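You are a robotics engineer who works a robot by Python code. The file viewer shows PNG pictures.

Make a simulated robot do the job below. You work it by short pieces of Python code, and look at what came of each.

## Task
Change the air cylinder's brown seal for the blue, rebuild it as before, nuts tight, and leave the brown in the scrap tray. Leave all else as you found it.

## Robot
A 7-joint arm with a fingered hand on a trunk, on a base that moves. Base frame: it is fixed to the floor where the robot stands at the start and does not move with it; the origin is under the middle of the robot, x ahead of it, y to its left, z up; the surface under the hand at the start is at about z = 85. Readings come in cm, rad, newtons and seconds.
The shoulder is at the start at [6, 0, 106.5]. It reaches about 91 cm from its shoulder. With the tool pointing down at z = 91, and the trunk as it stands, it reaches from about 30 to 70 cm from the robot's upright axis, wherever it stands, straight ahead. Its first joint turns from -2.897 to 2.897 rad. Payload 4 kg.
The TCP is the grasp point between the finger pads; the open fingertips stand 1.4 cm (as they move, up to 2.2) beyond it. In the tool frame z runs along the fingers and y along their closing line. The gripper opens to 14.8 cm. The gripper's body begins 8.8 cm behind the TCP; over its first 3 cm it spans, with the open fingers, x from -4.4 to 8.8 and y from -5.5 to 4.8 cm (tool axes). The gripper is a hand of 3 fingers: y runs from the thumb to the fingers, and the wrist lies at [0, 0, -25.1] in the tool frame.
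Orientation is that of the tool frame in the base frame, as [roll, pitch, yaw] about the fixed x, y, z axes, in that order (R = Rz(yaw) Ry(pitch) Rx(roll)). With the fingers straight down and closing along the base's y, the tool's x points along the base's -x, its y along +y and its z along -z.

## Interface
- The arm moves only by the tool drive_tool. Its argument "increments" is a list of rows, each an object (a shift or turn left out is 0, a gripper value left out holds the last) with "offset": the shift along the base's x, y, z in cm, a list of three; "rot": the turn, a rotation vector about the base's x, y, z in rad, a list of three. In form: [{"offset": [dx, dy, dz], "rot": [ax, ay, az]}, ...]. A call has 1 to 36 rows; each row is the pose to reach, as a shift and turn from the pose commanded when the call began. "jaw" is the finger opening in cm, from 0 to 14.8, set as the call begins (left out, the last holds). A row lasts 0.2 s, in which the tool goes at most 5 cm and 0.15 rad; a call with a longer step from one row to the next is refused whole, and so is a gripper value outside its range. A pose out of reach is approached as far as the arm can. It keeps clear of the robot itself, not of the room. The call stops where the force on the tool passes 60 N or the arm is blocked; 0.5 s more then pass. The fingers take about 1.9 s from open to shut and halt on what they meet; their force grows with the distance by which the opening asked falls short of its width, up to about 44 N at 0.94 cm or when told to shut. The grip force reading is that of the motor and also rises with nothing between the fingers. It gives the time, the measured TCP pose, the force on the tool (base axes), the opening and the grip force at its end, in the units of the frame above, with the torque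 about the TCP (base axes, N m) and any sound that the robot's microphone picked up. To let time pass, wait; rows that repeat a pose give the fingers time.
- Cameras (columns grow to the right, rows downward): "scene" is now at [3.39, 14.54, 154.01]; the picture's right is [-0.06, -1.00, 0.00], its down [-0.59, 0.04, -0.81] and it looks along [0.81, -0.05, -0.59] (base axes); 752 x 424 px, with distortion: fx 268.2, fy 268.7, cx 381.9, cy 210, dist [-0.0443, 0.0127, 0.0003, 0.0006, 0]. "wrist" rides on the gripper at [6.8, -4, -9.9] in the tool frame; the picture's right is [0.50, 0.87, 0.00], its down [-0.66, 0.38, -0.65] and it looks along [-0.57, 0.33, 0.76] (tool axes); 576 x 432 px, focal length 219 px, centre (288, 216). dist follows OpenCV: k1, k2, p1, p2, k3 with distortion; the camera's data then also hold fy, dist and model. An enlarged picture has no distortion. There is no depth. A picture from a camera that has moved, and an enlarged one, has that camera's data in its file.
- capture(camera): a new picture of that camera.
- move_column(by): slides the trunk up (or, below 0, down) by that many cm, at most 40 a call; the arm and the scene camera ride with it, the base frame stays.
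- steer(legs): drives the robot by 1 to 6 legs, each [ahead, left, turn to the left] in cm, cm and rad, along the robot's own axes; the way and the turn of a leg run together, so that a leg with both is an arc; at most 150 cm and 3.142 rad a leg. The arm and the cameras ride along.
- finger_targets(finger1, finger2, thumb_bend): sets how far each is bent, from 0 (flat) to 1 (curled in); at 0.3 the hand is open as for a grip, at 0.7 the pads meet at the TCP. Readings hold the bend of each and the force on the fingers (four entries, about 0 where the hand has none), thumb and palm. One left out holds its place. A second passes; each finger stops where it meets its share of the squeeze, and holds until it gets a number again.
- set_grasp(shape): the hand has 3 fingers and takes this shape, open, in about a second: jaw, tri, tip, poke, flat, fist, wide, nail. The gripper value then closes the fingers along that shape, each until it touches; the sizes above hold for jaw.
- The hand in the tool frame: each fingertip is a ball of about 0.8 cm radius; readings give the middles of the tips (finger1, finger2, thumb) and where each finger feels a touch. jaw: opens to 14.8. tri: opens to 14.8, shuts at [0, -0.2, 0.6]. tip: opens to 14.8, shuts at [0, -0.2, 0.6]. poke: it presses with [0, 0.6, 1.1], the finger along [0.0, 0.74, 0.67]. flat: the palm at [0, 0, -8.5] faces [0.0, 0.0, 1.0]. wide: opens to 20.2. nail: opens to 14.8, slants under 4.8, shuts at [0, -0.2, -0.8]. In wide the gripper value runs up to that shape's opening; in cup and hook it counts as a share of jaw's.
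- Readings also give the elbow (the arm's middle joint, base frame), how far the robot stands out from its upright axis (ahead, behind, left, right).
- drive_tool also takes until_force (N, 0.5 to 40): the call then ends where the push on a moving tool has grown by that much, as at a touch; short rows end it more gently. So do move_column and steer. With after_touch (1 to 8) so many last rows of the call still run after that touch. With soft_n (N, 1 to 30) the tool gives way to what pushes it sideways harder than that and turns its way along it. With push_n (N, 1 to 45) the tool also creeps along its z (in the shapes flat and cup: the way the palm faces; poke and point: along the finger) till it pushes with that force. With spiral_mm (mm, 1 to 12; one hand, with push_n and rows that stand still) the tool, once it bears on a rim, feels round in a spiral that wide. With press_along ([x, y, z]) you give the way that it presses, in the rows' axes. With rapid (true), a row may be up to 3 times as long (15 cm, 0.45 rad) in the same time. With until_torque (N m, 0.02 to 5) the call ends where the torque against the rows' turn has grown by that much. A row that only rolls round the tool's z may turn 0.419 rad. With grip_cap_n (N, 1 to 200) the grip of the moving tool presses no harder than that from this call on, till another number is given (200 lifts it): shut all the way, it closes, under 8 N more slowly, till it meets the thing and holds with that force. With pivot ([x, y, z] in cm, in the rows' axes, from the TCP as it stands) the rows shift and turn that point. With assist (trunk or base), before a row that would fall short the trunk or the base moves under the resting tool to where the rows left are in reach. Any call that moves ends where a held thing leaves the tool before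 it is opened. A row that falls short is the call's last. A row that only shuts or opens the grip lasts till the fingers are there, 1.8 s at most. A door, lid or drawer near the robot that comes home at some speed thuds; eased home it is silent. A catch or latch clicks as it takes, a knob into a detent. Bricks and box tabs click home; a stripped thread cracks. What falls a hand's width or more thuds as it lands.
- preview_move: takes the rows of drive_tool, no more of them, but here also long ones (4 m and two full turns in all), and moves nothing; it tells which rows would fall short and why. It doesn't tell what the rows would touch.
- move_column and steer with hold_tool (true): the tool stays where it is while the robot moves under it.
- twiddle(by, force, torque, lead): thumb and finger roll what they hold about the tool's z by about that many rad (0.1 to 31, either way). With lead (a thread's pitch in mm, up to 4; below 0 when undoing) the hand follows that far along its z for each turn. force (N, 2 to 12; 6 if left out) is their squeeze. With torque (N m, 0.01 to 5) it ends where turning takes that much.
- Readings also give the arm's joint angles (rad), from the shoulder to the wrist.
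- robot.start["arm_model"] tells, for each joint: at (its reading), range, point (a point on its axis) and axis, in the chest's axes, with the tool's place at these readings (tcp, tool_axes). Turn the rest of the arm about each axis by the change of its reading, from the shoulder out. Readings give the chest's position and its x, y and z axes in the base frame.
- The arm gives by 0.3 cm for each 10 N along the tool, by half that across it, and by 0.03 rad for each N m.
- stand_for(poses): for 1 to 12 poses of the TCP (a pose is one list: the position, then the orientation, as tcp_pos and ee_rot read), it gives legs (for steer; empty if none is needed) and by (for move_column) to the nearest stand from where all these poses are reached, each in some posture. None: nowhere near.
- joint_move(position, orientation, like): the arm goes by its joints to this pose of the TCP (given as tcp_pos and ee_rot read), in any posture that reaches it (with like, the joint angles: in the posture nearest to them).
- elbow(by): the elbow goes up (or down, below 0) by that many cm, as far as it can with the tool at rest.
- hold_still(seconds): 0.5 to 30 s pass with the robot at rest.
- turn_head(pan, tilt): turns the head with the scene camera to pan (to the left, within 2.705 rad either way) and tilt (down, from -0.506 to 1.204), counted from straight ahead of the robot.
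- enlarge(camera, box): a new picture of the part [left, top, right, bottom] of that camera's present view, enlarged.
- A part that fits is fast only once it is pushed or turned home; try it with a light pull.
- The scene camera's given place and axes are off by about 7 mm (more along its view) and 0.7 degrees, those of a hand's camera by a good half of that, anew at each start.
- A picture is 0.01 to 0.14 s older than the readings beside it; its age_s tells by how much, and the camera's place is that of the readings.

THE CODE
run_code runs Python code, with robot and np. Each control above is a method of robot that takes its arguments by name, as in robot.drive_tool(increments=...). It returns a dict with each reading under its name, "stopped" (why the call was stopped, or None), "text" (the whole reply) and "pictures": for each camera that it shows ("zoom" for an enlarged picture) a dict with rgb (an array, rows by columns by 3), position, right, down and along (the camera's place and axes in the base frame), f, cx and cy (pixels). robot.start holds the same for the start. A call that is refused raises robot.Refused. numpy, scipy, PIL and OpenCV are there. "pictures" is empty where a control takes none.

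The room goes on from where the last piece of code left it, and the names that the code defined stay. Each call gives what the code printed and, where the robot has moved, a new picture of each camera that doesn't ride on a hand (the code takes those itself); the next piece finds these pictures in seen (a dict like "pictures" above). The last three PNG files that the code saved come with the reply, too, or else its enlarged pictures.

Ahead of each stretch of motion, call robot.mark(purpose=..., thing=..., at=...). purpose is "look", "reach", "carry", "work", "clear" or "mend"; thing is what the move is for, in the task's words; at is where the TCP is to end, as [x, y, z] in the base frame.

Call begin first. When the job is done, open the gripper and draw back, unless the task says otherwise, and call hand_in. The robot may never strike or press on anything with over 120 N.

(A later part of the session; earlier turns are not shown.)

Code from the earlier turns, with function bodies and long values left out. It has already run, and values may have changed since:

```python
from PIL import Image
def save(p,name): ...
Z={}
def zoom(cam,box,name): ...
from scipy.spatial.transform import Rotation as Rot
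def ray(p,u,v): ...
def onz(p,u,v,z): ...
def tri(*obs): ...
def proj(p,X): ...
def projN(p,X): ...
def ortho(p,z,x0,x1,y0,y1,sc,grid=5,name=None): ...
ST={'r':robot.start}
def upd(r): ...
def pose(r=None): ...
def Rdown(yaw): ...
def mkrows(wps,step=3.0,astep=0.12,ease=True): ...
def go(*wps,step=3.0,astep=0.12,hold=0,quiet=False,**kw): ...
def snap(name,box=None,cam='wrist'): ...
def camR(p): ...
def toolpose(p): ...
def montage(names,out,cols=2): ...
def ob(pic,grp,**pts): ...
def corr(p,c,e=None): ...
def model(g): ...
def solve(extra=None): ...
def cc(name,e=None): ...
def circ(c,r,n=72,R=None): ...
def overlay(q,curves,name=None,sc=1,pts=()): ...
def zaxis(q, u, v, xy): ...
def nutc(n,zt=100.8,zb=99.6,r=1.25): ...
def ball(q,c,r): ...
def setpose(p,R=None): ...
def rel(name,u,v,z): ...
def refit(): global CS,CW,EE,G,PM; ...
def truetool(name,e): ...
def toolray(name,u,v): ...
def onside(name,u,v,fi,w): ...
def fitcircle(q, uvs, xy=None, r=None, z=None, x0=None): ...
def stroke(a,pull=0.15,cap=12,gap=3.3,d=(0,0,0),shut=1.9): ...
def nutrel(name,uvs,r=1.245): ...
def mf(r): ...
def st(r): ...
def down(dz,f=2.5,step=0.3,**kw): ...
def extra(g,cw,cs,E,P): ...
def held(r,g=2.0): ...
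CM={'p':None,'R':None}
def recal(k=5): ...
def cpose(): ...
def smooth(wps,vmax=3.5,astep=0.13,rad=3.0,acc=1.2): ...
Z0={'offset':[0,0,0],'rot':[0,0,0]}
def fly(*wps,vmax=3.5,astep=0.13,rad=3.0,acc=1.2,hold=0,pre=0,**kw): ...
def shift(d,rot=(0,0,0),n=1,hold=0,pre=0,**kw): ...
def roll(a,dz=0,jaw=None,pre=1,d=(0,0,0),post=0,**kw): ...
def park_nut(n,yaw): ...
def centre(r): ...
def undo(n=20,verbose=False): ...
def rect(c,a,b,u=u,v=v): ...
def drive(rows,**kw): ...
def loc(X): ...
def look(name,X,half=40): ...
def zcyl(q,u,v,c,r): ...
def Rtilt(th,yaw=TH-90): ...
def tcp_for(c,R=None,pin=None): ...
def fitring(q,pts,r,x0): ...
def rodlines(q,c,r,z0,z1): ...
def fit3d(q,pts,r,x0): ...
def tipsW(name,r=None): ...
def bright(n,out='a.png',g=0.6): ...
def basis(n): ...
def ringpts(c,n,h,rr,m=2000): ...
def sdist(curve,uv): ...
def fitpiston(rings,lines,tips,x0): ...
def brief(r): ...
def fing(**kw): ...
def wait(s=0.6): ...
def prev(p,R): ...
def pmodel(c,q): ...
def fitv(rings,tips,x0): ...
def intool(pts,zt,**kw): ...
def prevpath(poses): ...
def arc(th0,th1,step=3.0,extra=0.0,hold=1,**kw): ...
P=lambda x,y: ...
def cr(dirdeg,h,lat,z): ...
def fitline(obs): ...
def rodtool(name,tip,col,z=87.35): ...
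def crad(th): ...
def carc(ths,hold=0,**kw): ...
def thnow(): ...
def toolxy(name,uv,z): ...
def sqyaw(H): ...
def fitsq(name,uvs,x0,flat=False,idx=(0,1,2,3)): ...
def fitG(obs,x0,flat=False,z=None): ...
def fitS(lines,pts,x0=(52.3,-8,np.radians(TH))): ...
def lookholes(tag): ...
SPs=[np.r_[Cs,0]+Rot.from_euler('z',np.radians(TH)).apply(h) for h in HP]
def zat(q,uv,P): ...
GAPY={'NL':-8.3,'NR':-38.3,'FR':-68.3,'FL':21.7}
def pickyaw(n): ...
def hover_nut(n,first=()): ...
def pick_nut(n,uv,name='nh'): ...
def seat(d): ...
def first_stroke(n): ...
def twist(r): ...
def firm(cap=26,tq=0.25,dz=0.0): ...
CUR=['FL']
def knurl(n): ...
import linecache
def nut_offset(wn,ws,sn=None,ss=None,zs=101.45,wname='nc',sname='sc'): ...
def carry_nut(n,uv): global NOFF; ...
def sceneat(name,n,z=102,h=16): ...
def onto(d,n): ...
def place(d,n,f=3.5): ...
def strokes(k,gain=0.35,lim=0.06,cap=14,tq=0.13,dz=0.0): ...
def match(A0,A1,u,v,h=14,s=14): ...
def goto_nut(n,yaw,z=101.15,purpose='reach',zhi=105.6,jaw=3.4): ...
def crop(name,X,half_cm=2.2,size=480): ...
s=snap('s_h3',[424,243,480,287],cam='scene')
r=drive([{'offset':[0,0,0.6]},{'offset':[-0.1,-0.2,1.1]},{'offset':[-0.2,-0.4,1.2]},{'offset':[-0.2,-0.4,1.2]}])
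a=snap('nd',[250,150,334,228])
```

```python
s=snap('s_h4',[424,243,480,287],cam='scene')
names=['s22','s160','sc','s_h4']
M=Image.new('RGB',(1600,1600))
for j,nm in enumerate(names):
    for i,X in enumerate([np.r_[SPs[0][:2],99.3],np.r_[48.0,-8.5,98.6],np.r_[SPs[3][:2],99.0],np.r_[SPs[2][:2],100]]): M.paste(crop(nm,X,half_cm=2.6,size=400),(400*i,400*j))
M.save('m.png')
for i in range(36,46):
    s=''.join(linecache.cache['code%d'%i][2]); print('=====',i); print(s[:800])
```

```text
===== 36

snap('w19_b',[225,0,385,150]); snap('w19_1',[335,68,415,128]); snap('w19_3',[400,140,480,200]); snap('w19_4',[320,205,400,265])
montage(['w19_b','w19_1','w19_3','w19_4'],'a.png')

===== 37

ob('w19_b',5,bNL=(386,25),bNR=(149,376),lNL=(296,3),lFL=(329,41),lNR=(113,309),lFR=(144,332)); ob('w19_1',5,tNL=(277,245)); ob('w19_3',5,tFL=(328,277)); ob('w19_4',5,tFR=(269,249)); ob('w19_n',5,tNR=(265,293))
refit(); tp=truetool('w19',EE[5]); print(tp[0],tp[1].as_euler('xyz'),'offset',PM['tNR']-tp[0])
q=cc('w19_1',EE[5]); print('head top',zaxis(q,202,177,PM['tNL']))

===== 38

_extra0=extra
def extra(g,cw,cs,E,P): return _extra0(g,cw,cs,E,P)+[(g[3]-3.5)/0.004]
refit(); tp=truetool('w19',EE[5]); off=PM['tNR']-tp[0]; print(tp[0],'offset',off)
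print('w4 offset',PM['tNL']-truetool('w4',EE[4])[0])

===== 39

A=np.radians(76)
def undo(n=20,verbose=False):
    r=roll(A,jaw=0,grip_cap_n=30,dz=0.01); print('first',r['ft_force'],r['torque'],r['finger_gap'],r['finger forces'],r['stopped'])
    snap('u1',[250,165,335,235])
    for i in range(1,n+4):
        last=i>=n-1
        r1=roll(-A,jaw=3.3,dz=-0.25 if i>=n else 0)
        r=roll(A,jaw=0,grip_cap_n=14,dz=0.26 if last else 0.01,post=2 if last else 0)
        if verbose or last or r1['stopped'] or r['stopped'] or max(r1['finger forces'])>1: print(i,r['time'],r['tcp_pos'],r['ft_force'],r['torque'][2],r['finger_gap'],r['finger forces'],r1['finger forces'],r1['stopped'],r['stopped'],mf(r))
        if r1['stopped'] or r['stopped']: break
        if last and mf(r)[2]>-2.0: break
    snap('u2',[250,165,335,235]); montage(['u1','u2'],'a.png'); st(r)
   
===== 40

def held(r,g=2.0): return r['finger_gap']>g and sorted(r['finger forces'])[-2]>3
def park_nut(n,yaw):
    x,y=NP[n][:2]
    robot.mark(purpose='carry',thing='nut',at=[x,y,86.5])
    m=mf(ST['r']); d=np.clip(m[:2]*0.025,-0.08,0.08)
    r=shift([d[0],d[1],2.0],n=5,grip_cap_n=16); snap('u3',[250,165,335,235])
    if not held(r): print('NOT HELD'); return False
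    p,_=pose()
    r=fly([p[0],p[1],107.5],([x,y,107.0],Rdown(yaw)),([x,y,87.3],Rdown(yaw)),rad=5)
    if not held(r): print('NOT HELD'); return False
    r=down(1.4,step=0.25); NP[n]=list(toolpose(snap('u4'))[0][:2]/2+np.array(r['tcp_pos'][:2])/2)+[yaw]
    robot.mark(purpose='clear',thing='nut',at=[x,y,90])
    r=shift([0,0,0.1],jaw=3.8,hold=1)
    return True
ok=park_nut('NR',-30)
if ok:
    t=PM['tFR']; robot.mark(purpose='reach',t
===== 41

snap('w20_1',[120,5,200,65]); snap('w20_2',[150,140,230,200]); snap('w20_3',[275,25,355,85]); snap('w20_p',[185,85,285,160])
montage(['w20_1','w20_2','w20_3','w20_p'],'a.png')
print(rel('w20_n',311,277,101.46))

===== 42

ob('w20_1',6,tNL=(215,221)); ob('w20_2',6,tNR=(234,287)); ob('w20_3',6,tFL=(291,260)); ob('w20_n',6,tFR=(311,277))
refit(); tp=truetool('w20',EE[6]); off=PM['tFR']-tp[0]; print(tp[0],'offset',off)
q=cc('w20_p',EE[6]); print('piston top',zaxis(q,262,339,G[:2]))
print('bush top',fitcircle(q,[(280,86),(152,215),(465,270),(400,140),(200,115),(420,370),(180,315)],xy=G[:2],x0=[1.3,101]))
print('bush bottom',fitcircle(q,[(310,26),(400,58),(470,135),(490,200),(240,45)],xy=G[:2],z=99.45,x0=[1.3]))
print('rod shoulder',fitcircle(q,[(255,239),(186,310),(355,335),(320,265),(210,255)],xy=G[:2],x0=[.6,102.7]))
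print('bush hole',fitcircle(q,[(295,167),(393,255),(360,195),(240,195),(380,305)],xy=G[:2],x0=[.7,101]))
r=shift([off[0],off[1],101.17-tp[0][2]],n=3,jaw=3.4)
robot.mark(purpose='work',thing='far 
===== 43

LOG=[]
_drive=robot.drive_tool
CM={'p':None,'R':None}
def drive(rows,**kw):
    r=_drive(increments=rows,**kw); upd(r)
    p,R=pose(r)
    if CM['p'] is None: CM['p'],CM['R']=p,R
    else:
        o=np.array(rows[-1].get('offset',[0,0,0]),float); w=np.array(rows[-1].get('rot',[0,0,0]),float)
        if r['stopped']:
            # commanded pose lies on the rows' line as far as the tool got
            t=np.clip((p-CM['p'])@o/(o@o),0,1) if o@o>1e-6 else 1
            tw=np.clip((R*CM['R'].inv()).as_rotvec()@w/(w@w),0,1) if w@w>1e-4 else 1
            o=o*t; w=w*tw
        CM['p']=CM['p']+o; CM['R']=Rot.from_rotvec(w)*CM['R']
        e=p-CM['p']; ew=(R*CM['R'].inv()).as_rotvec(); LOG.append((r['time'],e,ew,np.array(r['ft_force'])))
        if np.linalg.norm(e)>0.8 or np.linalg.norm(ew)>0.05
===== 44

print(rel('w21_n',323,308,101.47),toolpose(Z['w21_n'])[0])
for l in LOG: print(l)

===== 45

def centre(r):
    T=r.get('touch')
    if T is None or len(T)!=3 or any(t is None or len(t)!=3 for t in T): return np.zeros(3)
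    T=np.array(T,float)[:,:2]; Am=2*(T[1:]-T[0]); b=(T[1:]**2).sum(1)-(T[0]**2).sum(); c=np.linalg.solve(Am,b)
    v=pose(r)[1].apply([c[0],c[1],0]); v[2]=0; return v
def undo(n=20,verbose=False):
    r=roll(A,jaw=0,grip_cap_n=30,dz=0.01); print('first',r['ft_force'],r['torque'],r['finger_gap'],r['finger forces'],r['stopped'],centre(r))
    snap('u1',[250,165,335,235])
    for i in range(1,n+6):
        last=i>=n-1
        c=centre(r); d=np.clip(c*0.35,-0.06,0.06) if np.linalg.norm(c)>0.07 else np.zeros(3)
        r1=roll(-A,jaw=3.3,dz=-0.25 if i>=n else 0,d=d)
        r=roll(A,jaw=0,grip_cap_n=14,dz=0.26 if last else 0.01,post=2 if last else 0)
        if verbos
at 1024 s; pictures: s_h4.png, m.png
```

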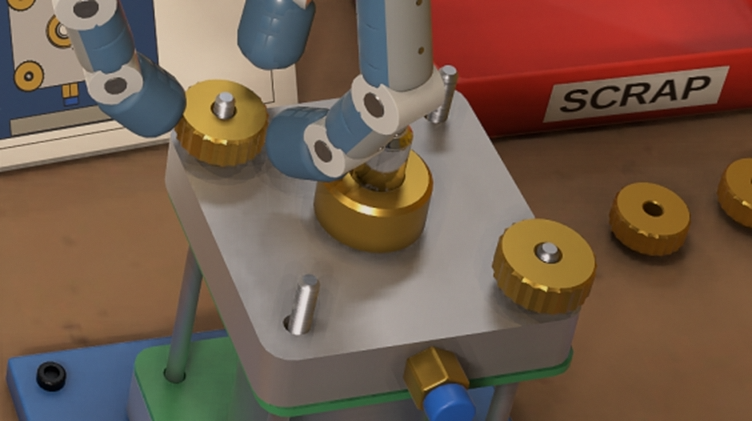

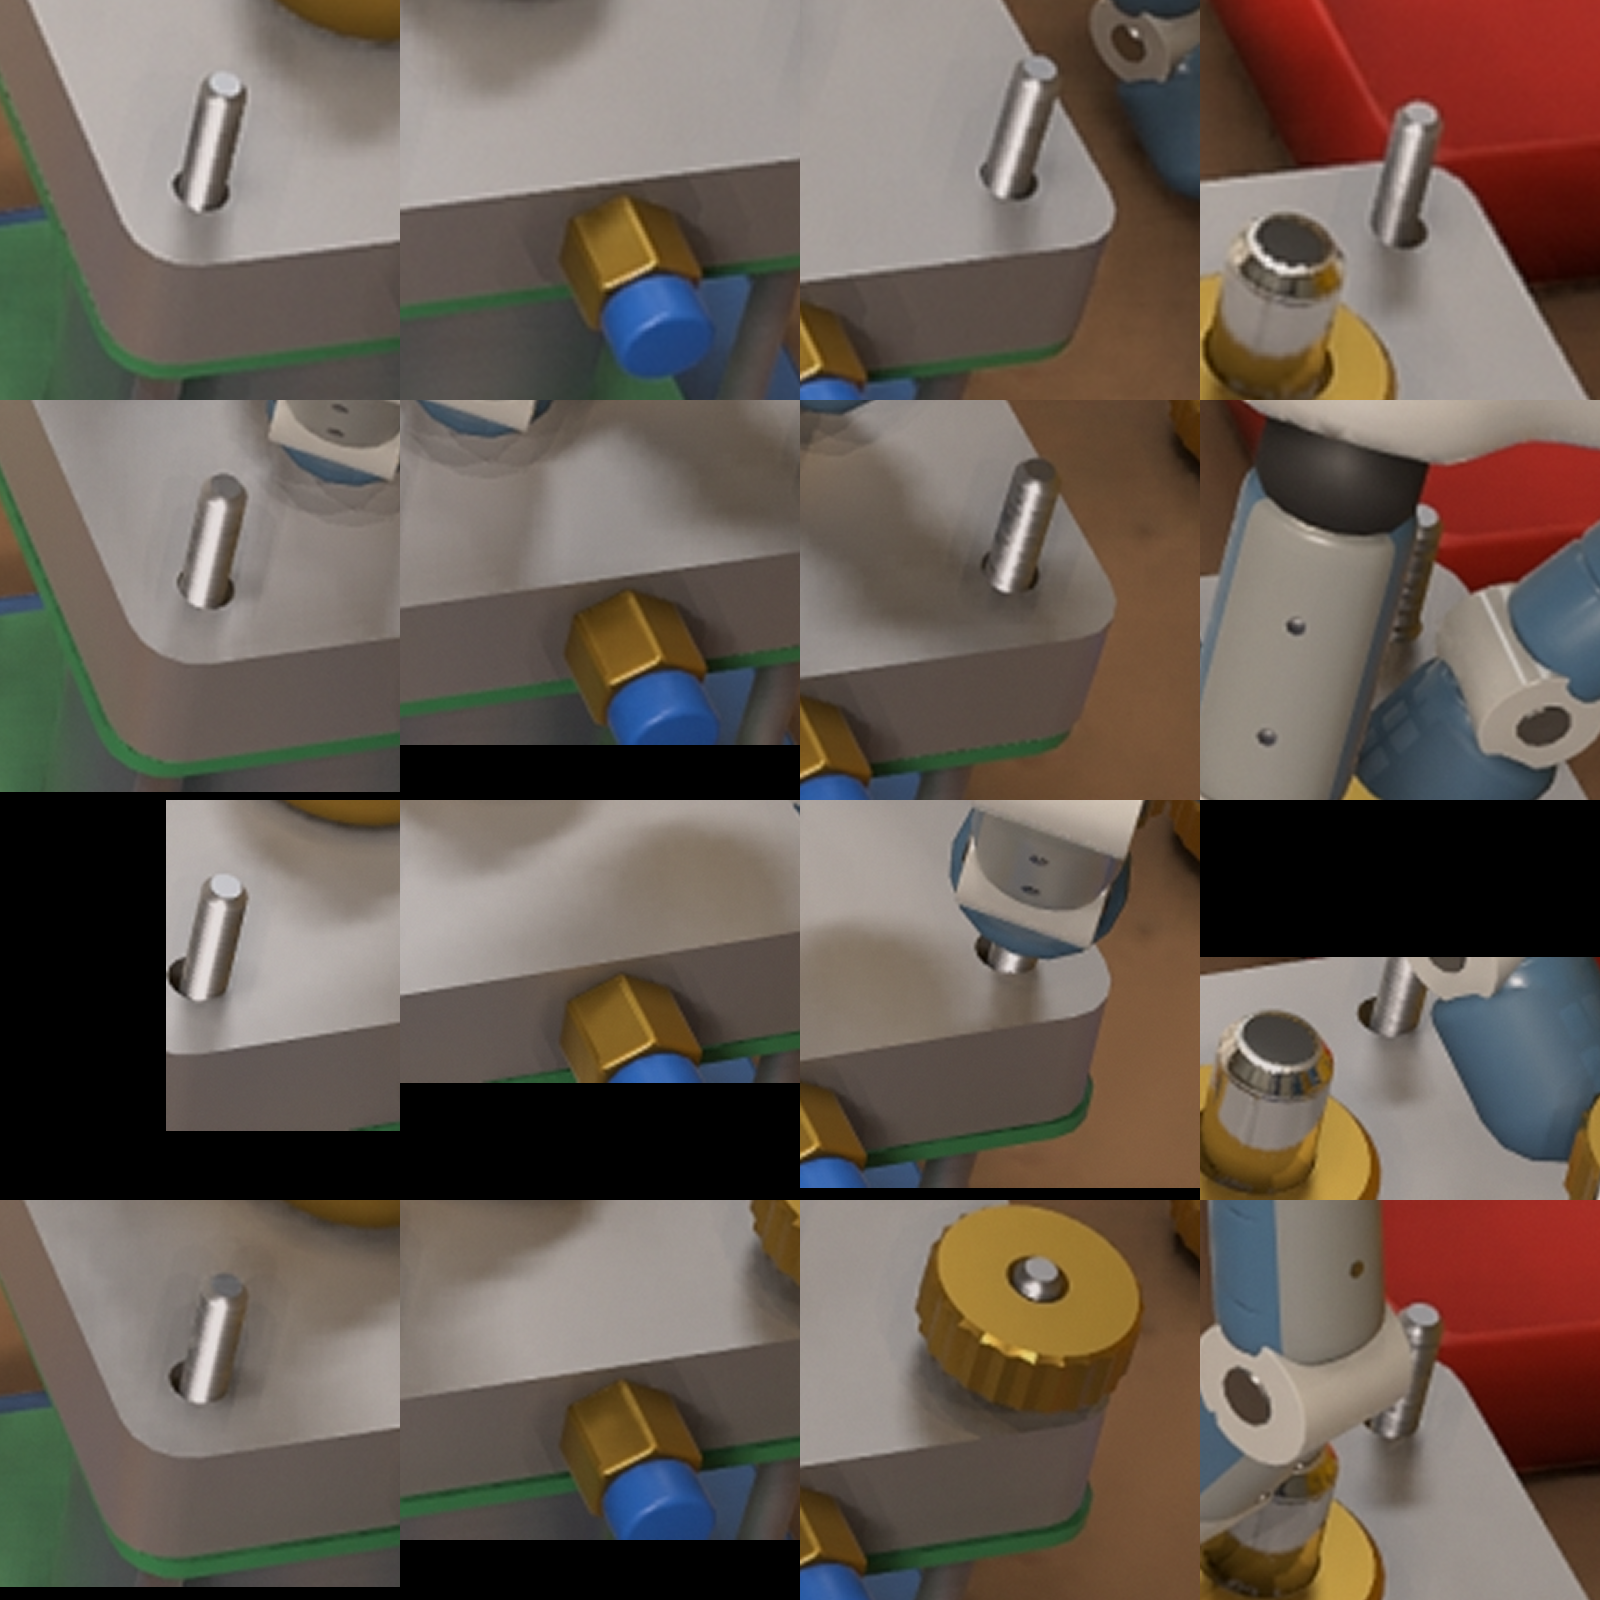

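```python
CM['p']=np.array([55.08,-4.47,102.35]); CM['R']=Rdown(GAPY['FL']+38)
r=goto_nut('NR',GAPY['NR']-34,purpose='mend',z=101.2)
a=snap('nd',[250,150,334,228]); print(toolpose(a)[0])
CUR[0]='NR'
```

```text
t 1028.7 pos [49.3, -11.71, 101.16] cmd [ 49.15 -11.82 101.2 ] rot [3.141, -0.001, 1.881] F [0.5, -0.1, -0.4] None gap 3.33 [0.0, 0.0, 0.0, 0.0, 0.1, 0.0] stop 
[0.0, 0.0, 0.0, 0.0, 0.1, 0.0] None
[ 49.339 -11.903 101.28 ]
at 1029 s; pictures: scene, nd.png
```

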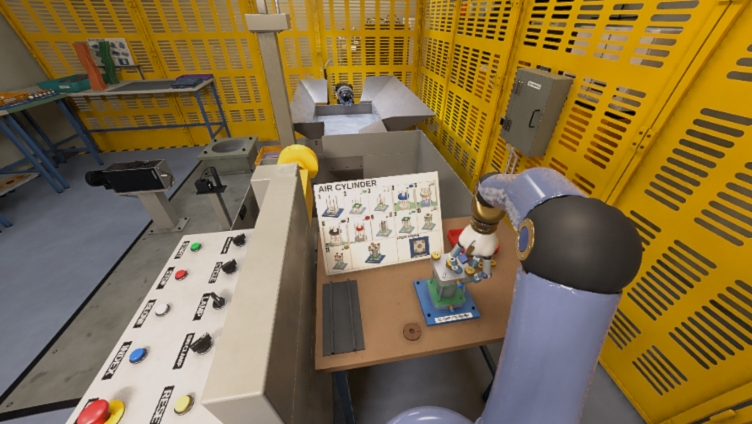

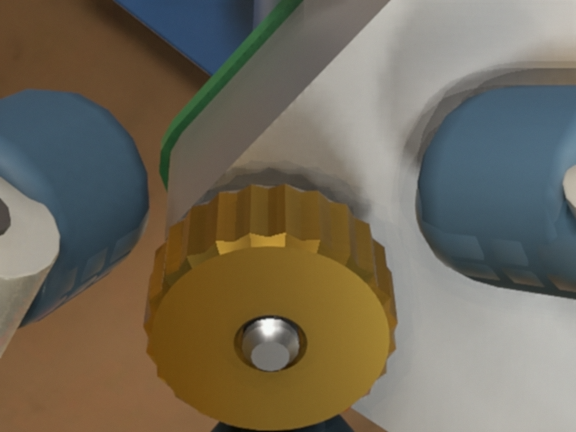

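```python
def cen_shift(uv,ztop,name='nd'):
    q=cc(name); pt,Rt_=toolpose(Z[name]); zt=(pt[2]+Z[name]['tcp'][0][2])/2
    X=onz(q,*uv,ztop+(pt[2]-zt)); off=Rt_.inv().apply(X-pt); d=Rt_.apply([off[0]-0.03,off[1]-0.08,0]); d[2]=0; print('off',off,'shift',d); return d
d=cen_shift((270,342),101.27)
r=drive([{'offset':[float(d[0]),float(d[1]),0]}])
def inc(a,cap=None,**kw):
    r=roll(np.radians(a),pre=2 if cap else 0,post=1,**(dict(jaw=0,grip_cap_n=cap) if cap else {}),**kw)
    print('inc',a,r['tcp_pos'],r['ft_force'],r['torque'],twist(r),r['finger forces'],np.round(centre(r)[:2],2),r['stopped'],[l for l in r['text'].split('\n') if l.startswith('heard')]); return r
r=inc(24,cap=28)
a=snap('nd',[250,150,334,228])
```

```text
off [ 0.027 -0.112 -0.05 ] shift [-0.182 -0.061  0.   ]
inc 24 [48.8, -11.77, 101.04] [-5.6, 2.6, 0.1] [0.03, 0.04, -0.14] [18.  24.  -1.4] [24.3, 26.5, 0.1, 0.0, 28.0, 0.1] [ 0.28 -0.06] None []
at 1032 s; pictures: scene, nd.png
```

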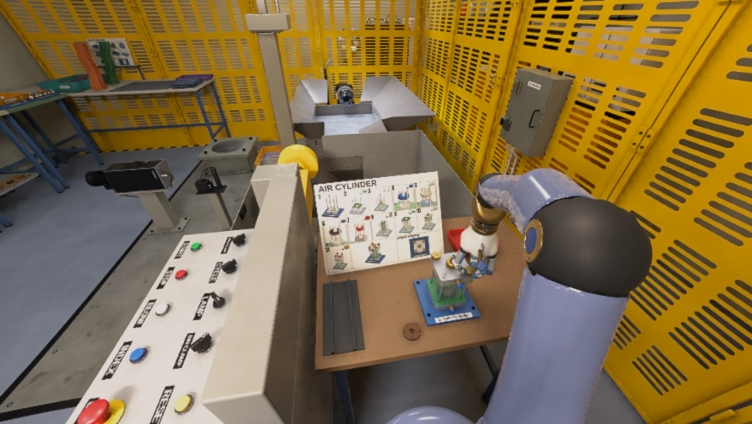

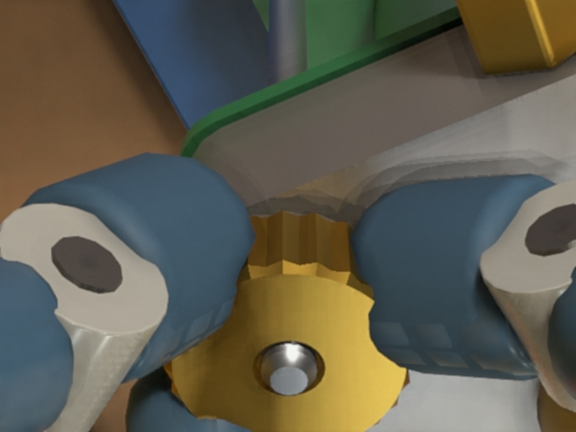

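```python
def thumb(s,a=0,n=3):
    # s>0: thumb pushes the rim counter-clockwise (seen from above); a: wrist turn in degrees
    ex=cpose()[1].apply([-1,0,0]); rows=[{'offset':[float(v) for v in ex*s*(k+1)/n*np.array([1,1,0])],'rot':[0,0,float(np.radians(a)*(k+1)/n)]} for k in range(n)]; rows+=[rows[-1]]
    r=drive0(rows); print('thumb',s,a,r['tcp_pos'],'F tool',np.round(pose(r)[1].inv().apply(r['ft_force']),1),r['torque'],twist(r),r['finger forces'],np.round(centre(r)[:2],2),r['stopped'],[l for l in r['text'].split('\n') if l.startswith('heard')]); return r
def drive0(rows,**kw):
    p0,R0=cpose(); r=drive(rows,**kw)
    if not r['stopped']: CM['p']=p0+np.array(rows[-1].get('offset',[0,0,0])); CM['R']=Rot.from_rotvec(rows[-1].get('rot',[0,0,0]))*R0
    return r
k0=knurl('NR')
r=thumb(0.55); k1=knurl('NR')
def kshow(ims):
    M=Image.new('RGB',(376*len(ims),492))
    for i,(a,b) in enumerate(ims): M.paste(a,(376*i,0)); M.paste(b,(376*i,210))
    M.save('m.png')
kshow([k0,k1])
```

```text
!! off the command by [ 0.316 -0.999 -0.03 ] [-0.008  0.     0.   ]
thumb 0.55 0 [49.65, -13.29, 101.17] F tool [-18.7  -5.3  -0.5] [-0.07, 0.05, 0.0] [-93.9 -63.4  -6.3] [0.0, 19.6, 0.1, 0.0, 0.0, 0.0] [0. 0.] None []
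at 1033 s; pictures: scene, kn.png, kw.png, m.png
```

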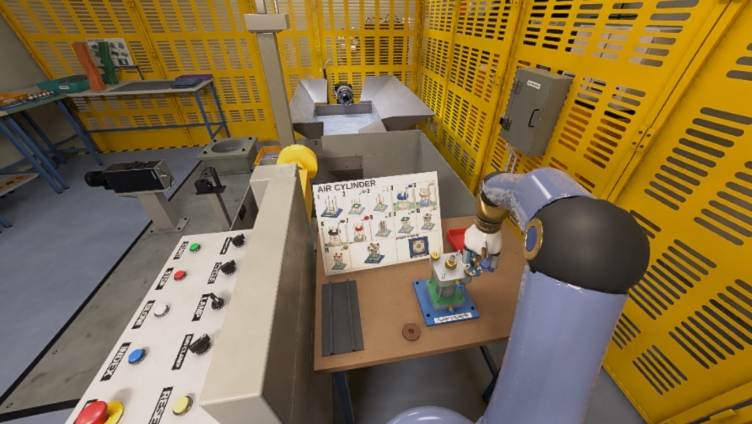

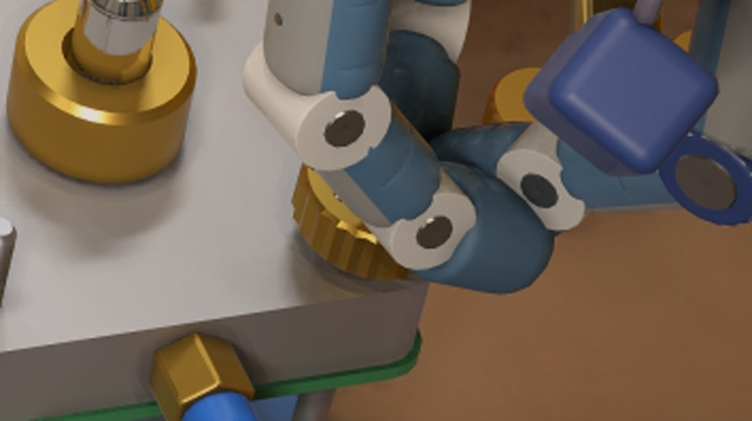

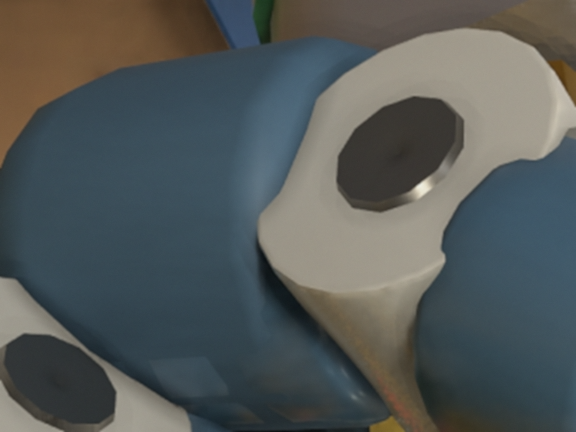

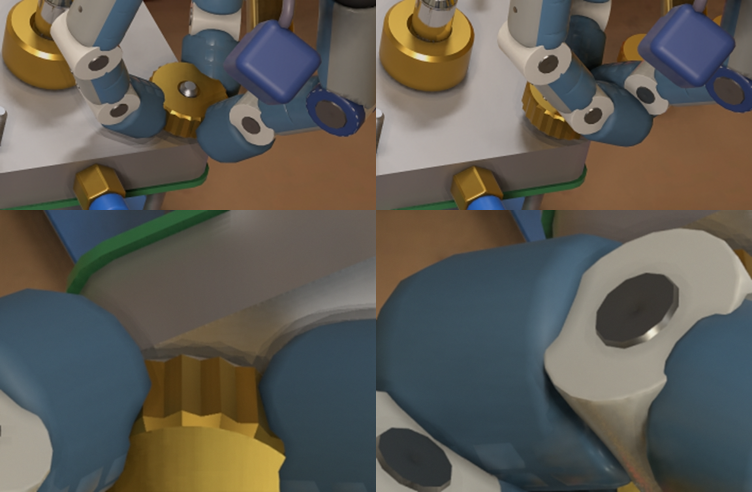

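```python
print(cpose()[0],ST['r']['fingertips'],ST['r']['touch'],ST['r']['finger_gap'])
robot.mark(purpose='mend',thing='nut',at=[49.15,-11.9,103.3])
r=drive0([{'offset':[0.15,-0.5,0.1]},{'offset':[0.25,-0.8,0.7]},{'offset':[0.25,-0.8,1.5]},{'offset':[0.2,-0.6,2.1]}],grip_cap_n=4); brief(r); st(r)
p0,R0=cpose()
r=fly(([49.1,-11.85,103.4],Rdown(GAPY['NR']-20)),jaw=3.4,vmax=1.0,hold=2); st(r); print(twist(r))
a=snap('nd',[250,140,334,218]); b=sceneat('sd','NR',z=101,h=10)
```

```text
[ 49.334 -12.291 101.2  ] [[0.69, -1.41, -0.36], [0.07, 1.18, 0.13], [-0.02, -0.18, -0.03]] [None, [0.03, 1.19, 0.16], None] 0.93
t 1034.2 pos [49.72, -13.16, 102.91] cmd [ 49.57 -13.04 102.85] rot [-3.136, 0.001, 2.303] F [0.0, 1.2, 0.4] None gap 0.0 [0.0, 0.0, 0.1, 0.1, 0.0, 0.1] stop stopped in row 4: the held thing left the tool; the commanded pose is 
mean None tips [[0.81, -1.0, 0.23], [-0.53, 0.68, 0.74], [0.08, -0.01, 0.37]] touch None
t 1036.0 pos [49.37, -11.9, 103.38] cmd [ 49.1  -11.85 103.4 ] rot [-3.136, 0.001, 2.129] F [-0.2, 0.1, 0.0] [-0.06 -0.24  0.  ] gap 3.51 [0.0, 0.0, 0.0, 0.0, 0.1, 0.0] stop 
mean [-0.06 -0.24  0.  ] tips [[2.21, 1.19, 0.62], [-2.11, 1.27, 0.61], [0.0, -2.47, 0.69]] touch None
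[-1.7 -1.   0. ]
at 1036 s; pictures: scene, nd.png, sd.png
```

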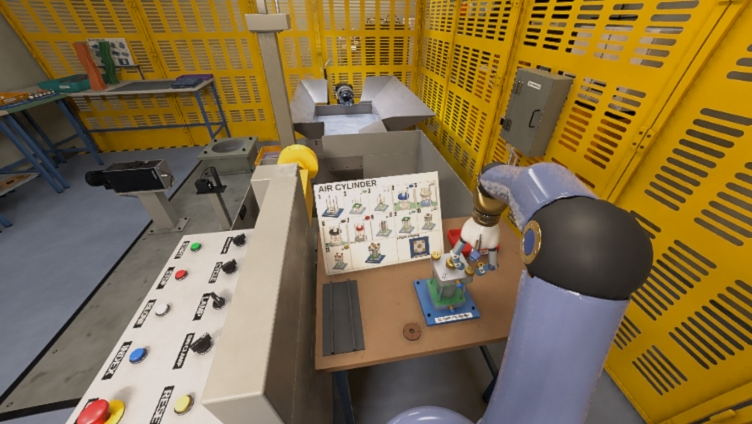

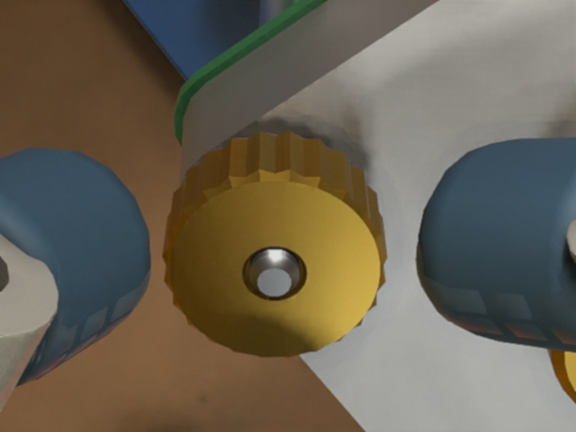

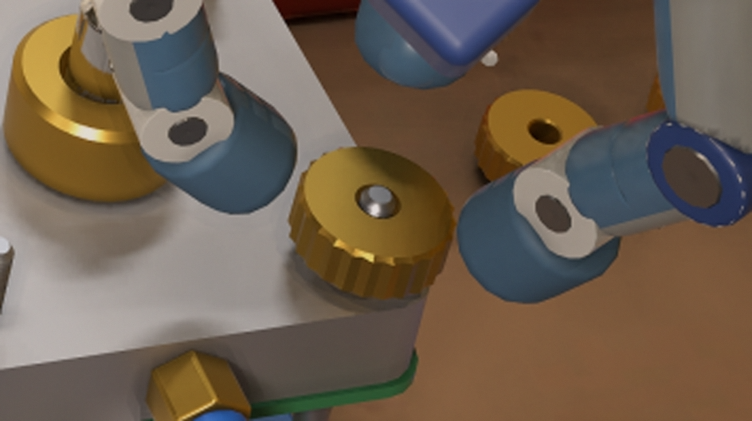

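```python
d=cen_shift((274,272),101.27)
p0,R0=cpose()
r=fly(([p0[0]+d[0]*0.6,p0[1]+d[1]*0.6,101.35],Rdown(GAPY['NR']-34)),vmax=1.2,acc=0.8)
a=snap('nd',[250,150,334,228]); k0=knurl('NR')
r=inc(22,cap=13)
a=snap('ne',[250,150,334,228]); k1=knurl('NR'); montage(['nd','ne'],'a.png')
```

```text
off [ 0.139 -0.129  2.158] shift [-0.235 -0.018  0.   ]
t 1037.3 pos [49.03, -11.79, 101.37] cmd [ 48.96 -11.86 101.35] rot [-3.135, -0.001, 1.885] F [-0.6, 0.0, -0.1] None gap 3.51 [0.0, 0.1, 0.0, 0.1, 0.1, 0.0] stop 
inc 22 [49.03, -11.88, 101.38] [0.8, -1.0, 0.5] [-0.01, -0.03, -0.15] [6.9 9.4 1.3] [9.2, 11.2, 0.1, 0.0, 8.7, 0.0] [ 0.1  -0.01] None []
at 1039 s; pictures: scene, kn.png, kw.png, a.png
```

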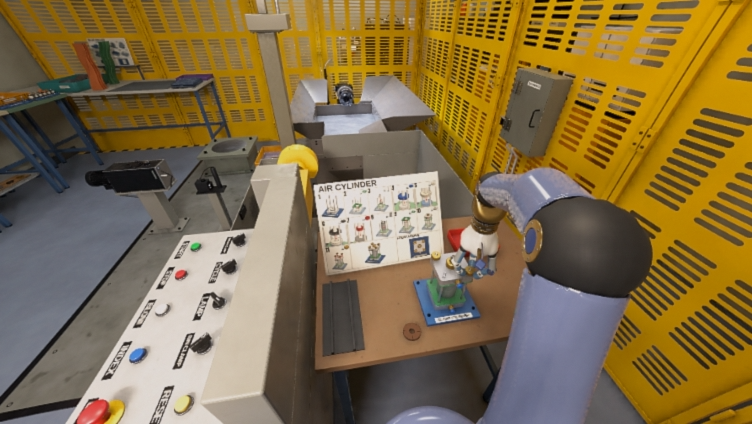

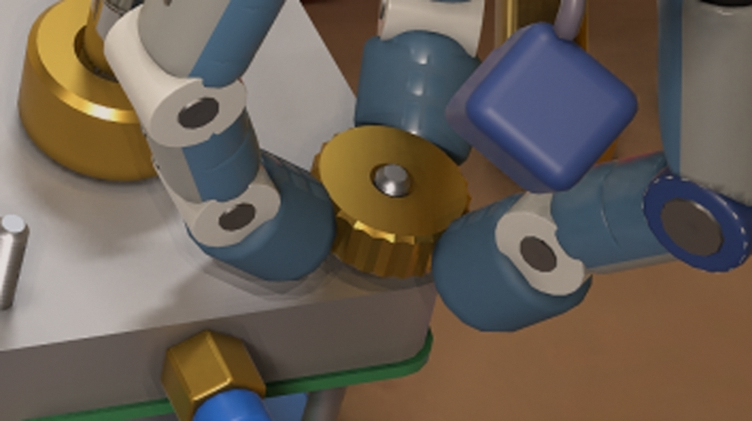

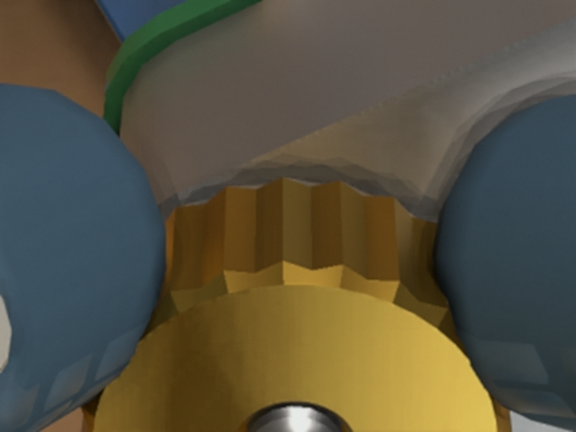

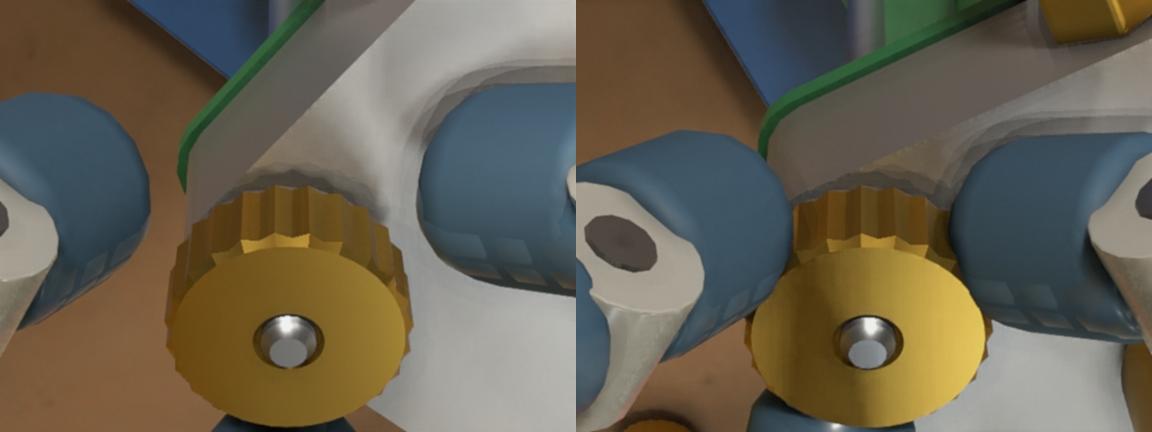

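```python
for i in range(4):
    r=inc(12.5)
    if np.abs(twist(r)[:2]).max()>20: break
a=snap('ne',[250,150,334,228])
```

```text
inc 12.5 [49.12, -11.91, 101.44] [2.2, -2.0, 0.2] [0.0, -0.02, -0.12] [-2.   0.4  1.3] [12.5, 13.5, 0.0, 0.1, 9.6, 0.1] [0.15 0.19] None []
inc 12.5 [49.15, -11.92, 101.44] [2.0, -5.0, 0.6] [-0.01, 0.0, -0.12] [-5.8  0.4  1.3] [11.9, 13.6, 0.1, 0.1, 10.0, 0.0] [0.14 0.13] None []
inc 12.5 [49.17, -11.93, 101.32] [2.5, -4.7, -0.5] [-0.02, 0.01, -0.15] [-5.4  0.4  1.3] [11.5, 13.1, 0.0, 0.0, 10.8, 0.0] [0.01 0.09] None []
inc 12.5 [49.21, -11.93, 101.32] [3.4, -2.9, 0.3] [0.0, 0.0, -0.1] [-5.4  0.4  1.3] [12.1, 12.9, 0.1, 0.0, 10.2, 0.1] [-0.   0.1] None []
at 1042 s; pictures: scene, ne.png
```

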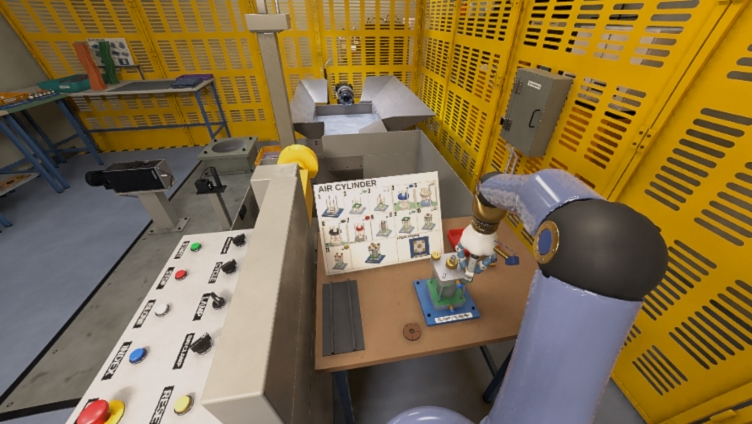

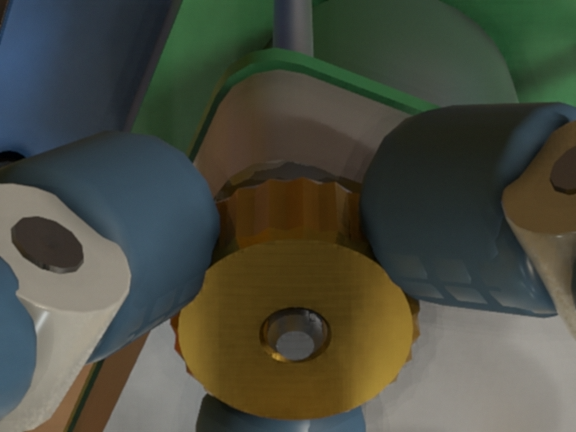

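```python
k2=knurl('NR')
def kshow(ims):
    M=Image.new('RGB',(500*len(ims),654))
    for i,(a,b) in enumerate(ims): M.paste(a.resize((500,279),Image.BICUBIC),(500*i,0)); M.paste(b.resize((500,375),Image.BICUBIC),(500*i,279))
    M.save('m.png')
kshow([k0,k1,k2])
```

```text
at 1042 s; pictures: kn.png, kw.png, m.png
```

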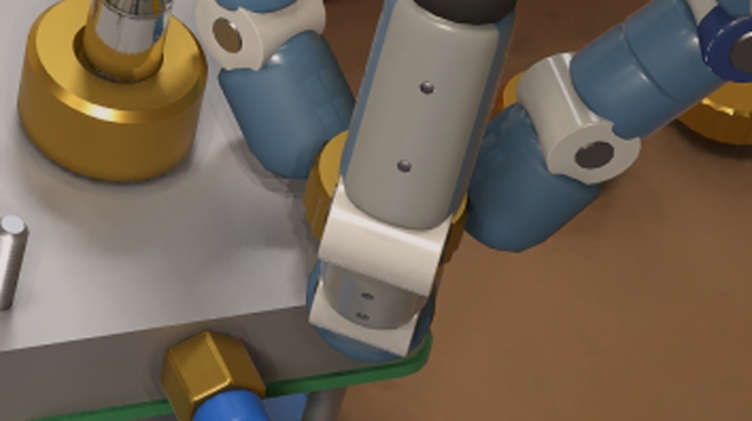

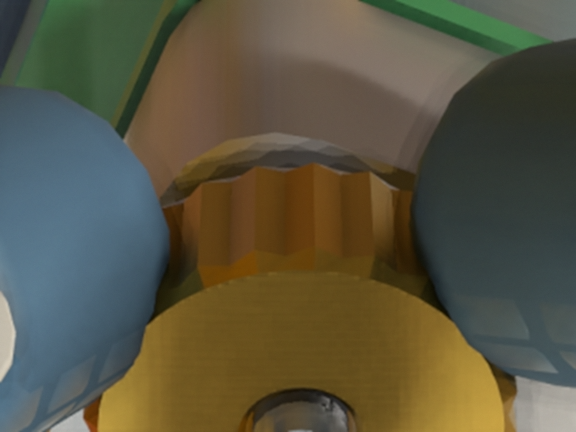

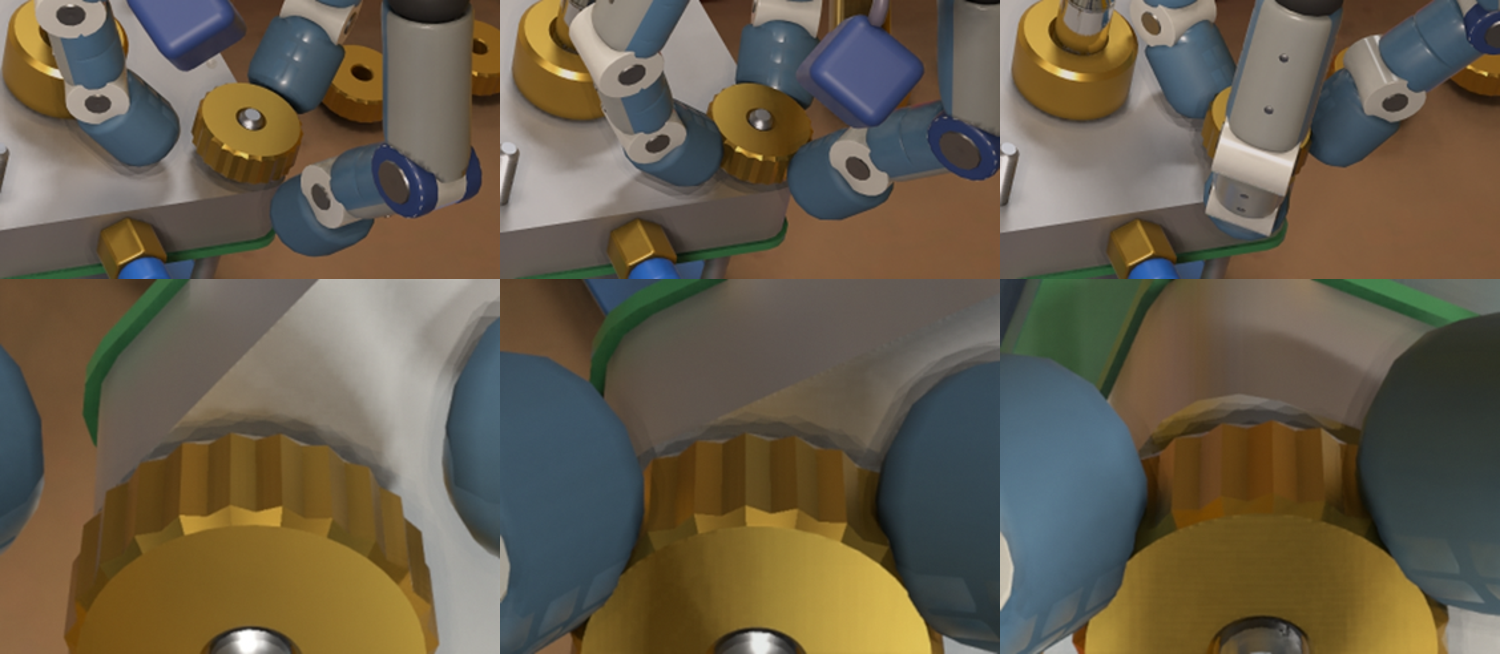

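```python
r=roll(-np.radians(72),jaw=3.4,d=(0.08,0.03,0)); print(r['tcp_pos'],r['finger forces'])
k3=knurl('NR'); kshow([k0,k3]); a=snap('ne',[250,150,334,228]); montage(['nd','ne'],'a.png')
```

```text
[49.19, -11.68, 101.22] [0.0, 0.1, 0.0, 0.0, 0.0, 0.0]
at 1045 s; pictures: scene, m.png, ne.png, a.png
```

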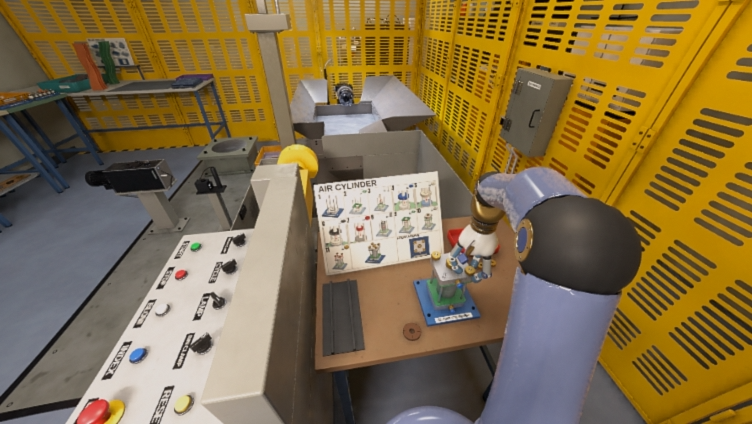

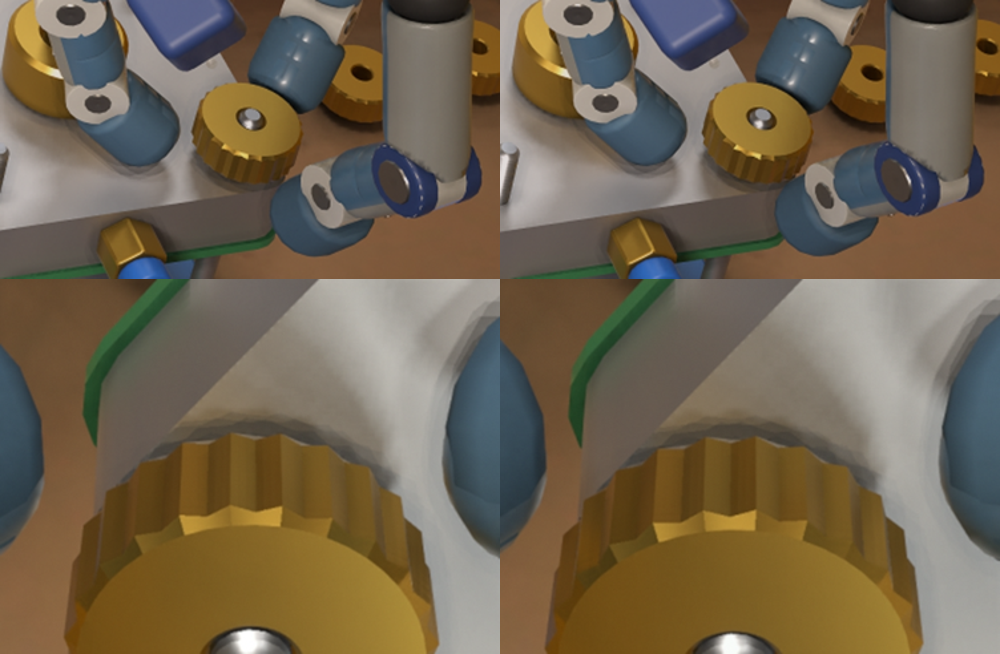

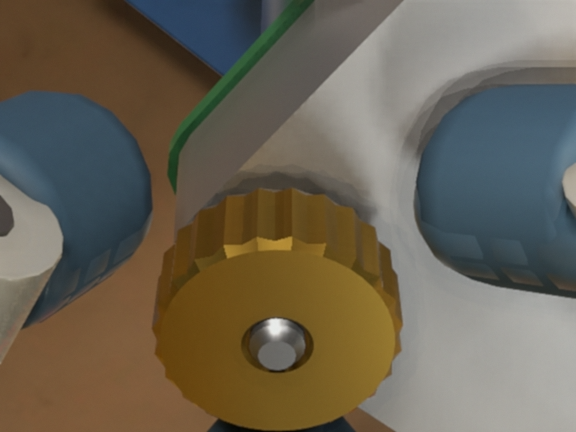

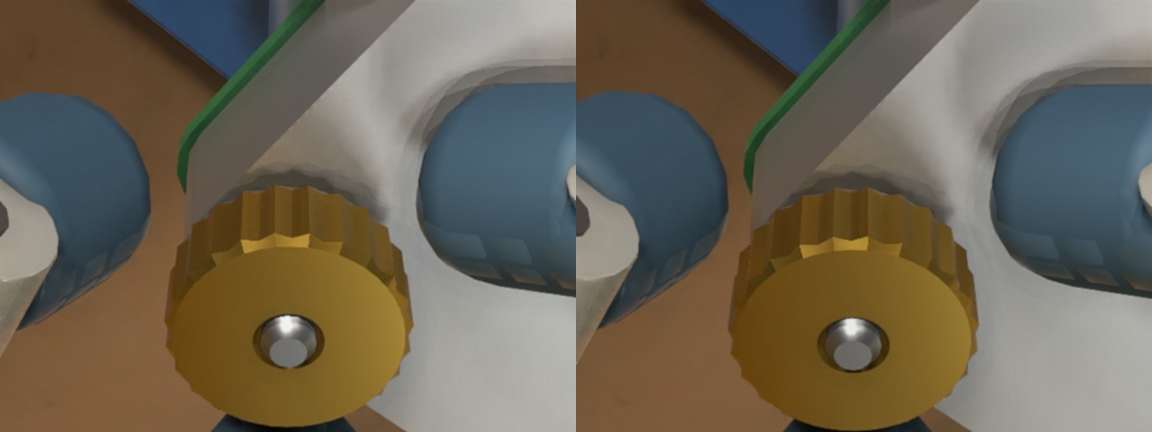

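```python
ks=[]
r=inc(25,cap=15,d=(-0.04,-0.02,0)); ks.append(snap('kw',[262,165,322,210])['rgb'])
for i in range(3):
    r=inc(5); ks.append(snap('kw',[262,165,322,210])['rgb'])
Image.fromarray(np.concatenate([k[130:432] for k in ks],0)).save('m.png')
```

```text
inc 25 [49.12, -11.61, 101.42] [-2.6, 1.4, 0.1] [-0.04, 0.02, -0.04] [ 4.2 -5.   1.5] [11.2, 11.8, 0.0, 0.1, 14.2, 0.1] [ 0.18 -0.02] None []
inc 5 [49.13, -11.61, 101.4] [-3.7, 0.9, 1.2] [0.02, 0.02, -0.06] [-2.1 -0.4  1.5] [11.9, 12.6, 0.0, 0.0, 15.9, 0.0] [ 0.05 -0.12] None []
inc 5 [49.13, -11.62, 101.4] [-3.7, 0.8, -0.1] [-0.03, 0.02, -0.04] [-2.1 -0.4  1.5] [12.4, 12.3, 0.0, 0.0, 15.9, 0.1] [ 0.14 -0.1 ] None []
inc 5 [49.12, -11.64, 101.41] [-4.0, -0.3, -0.3] [-0.02, 0.02, -0.01] [-2.1 -0.4  1.5] [12.1, 12.5, 0.0, 0.0, 16.0, 0.0] [ 0.18 -0.11] None []
at 1048 s; pictures: scene, kw.png, m.png
```

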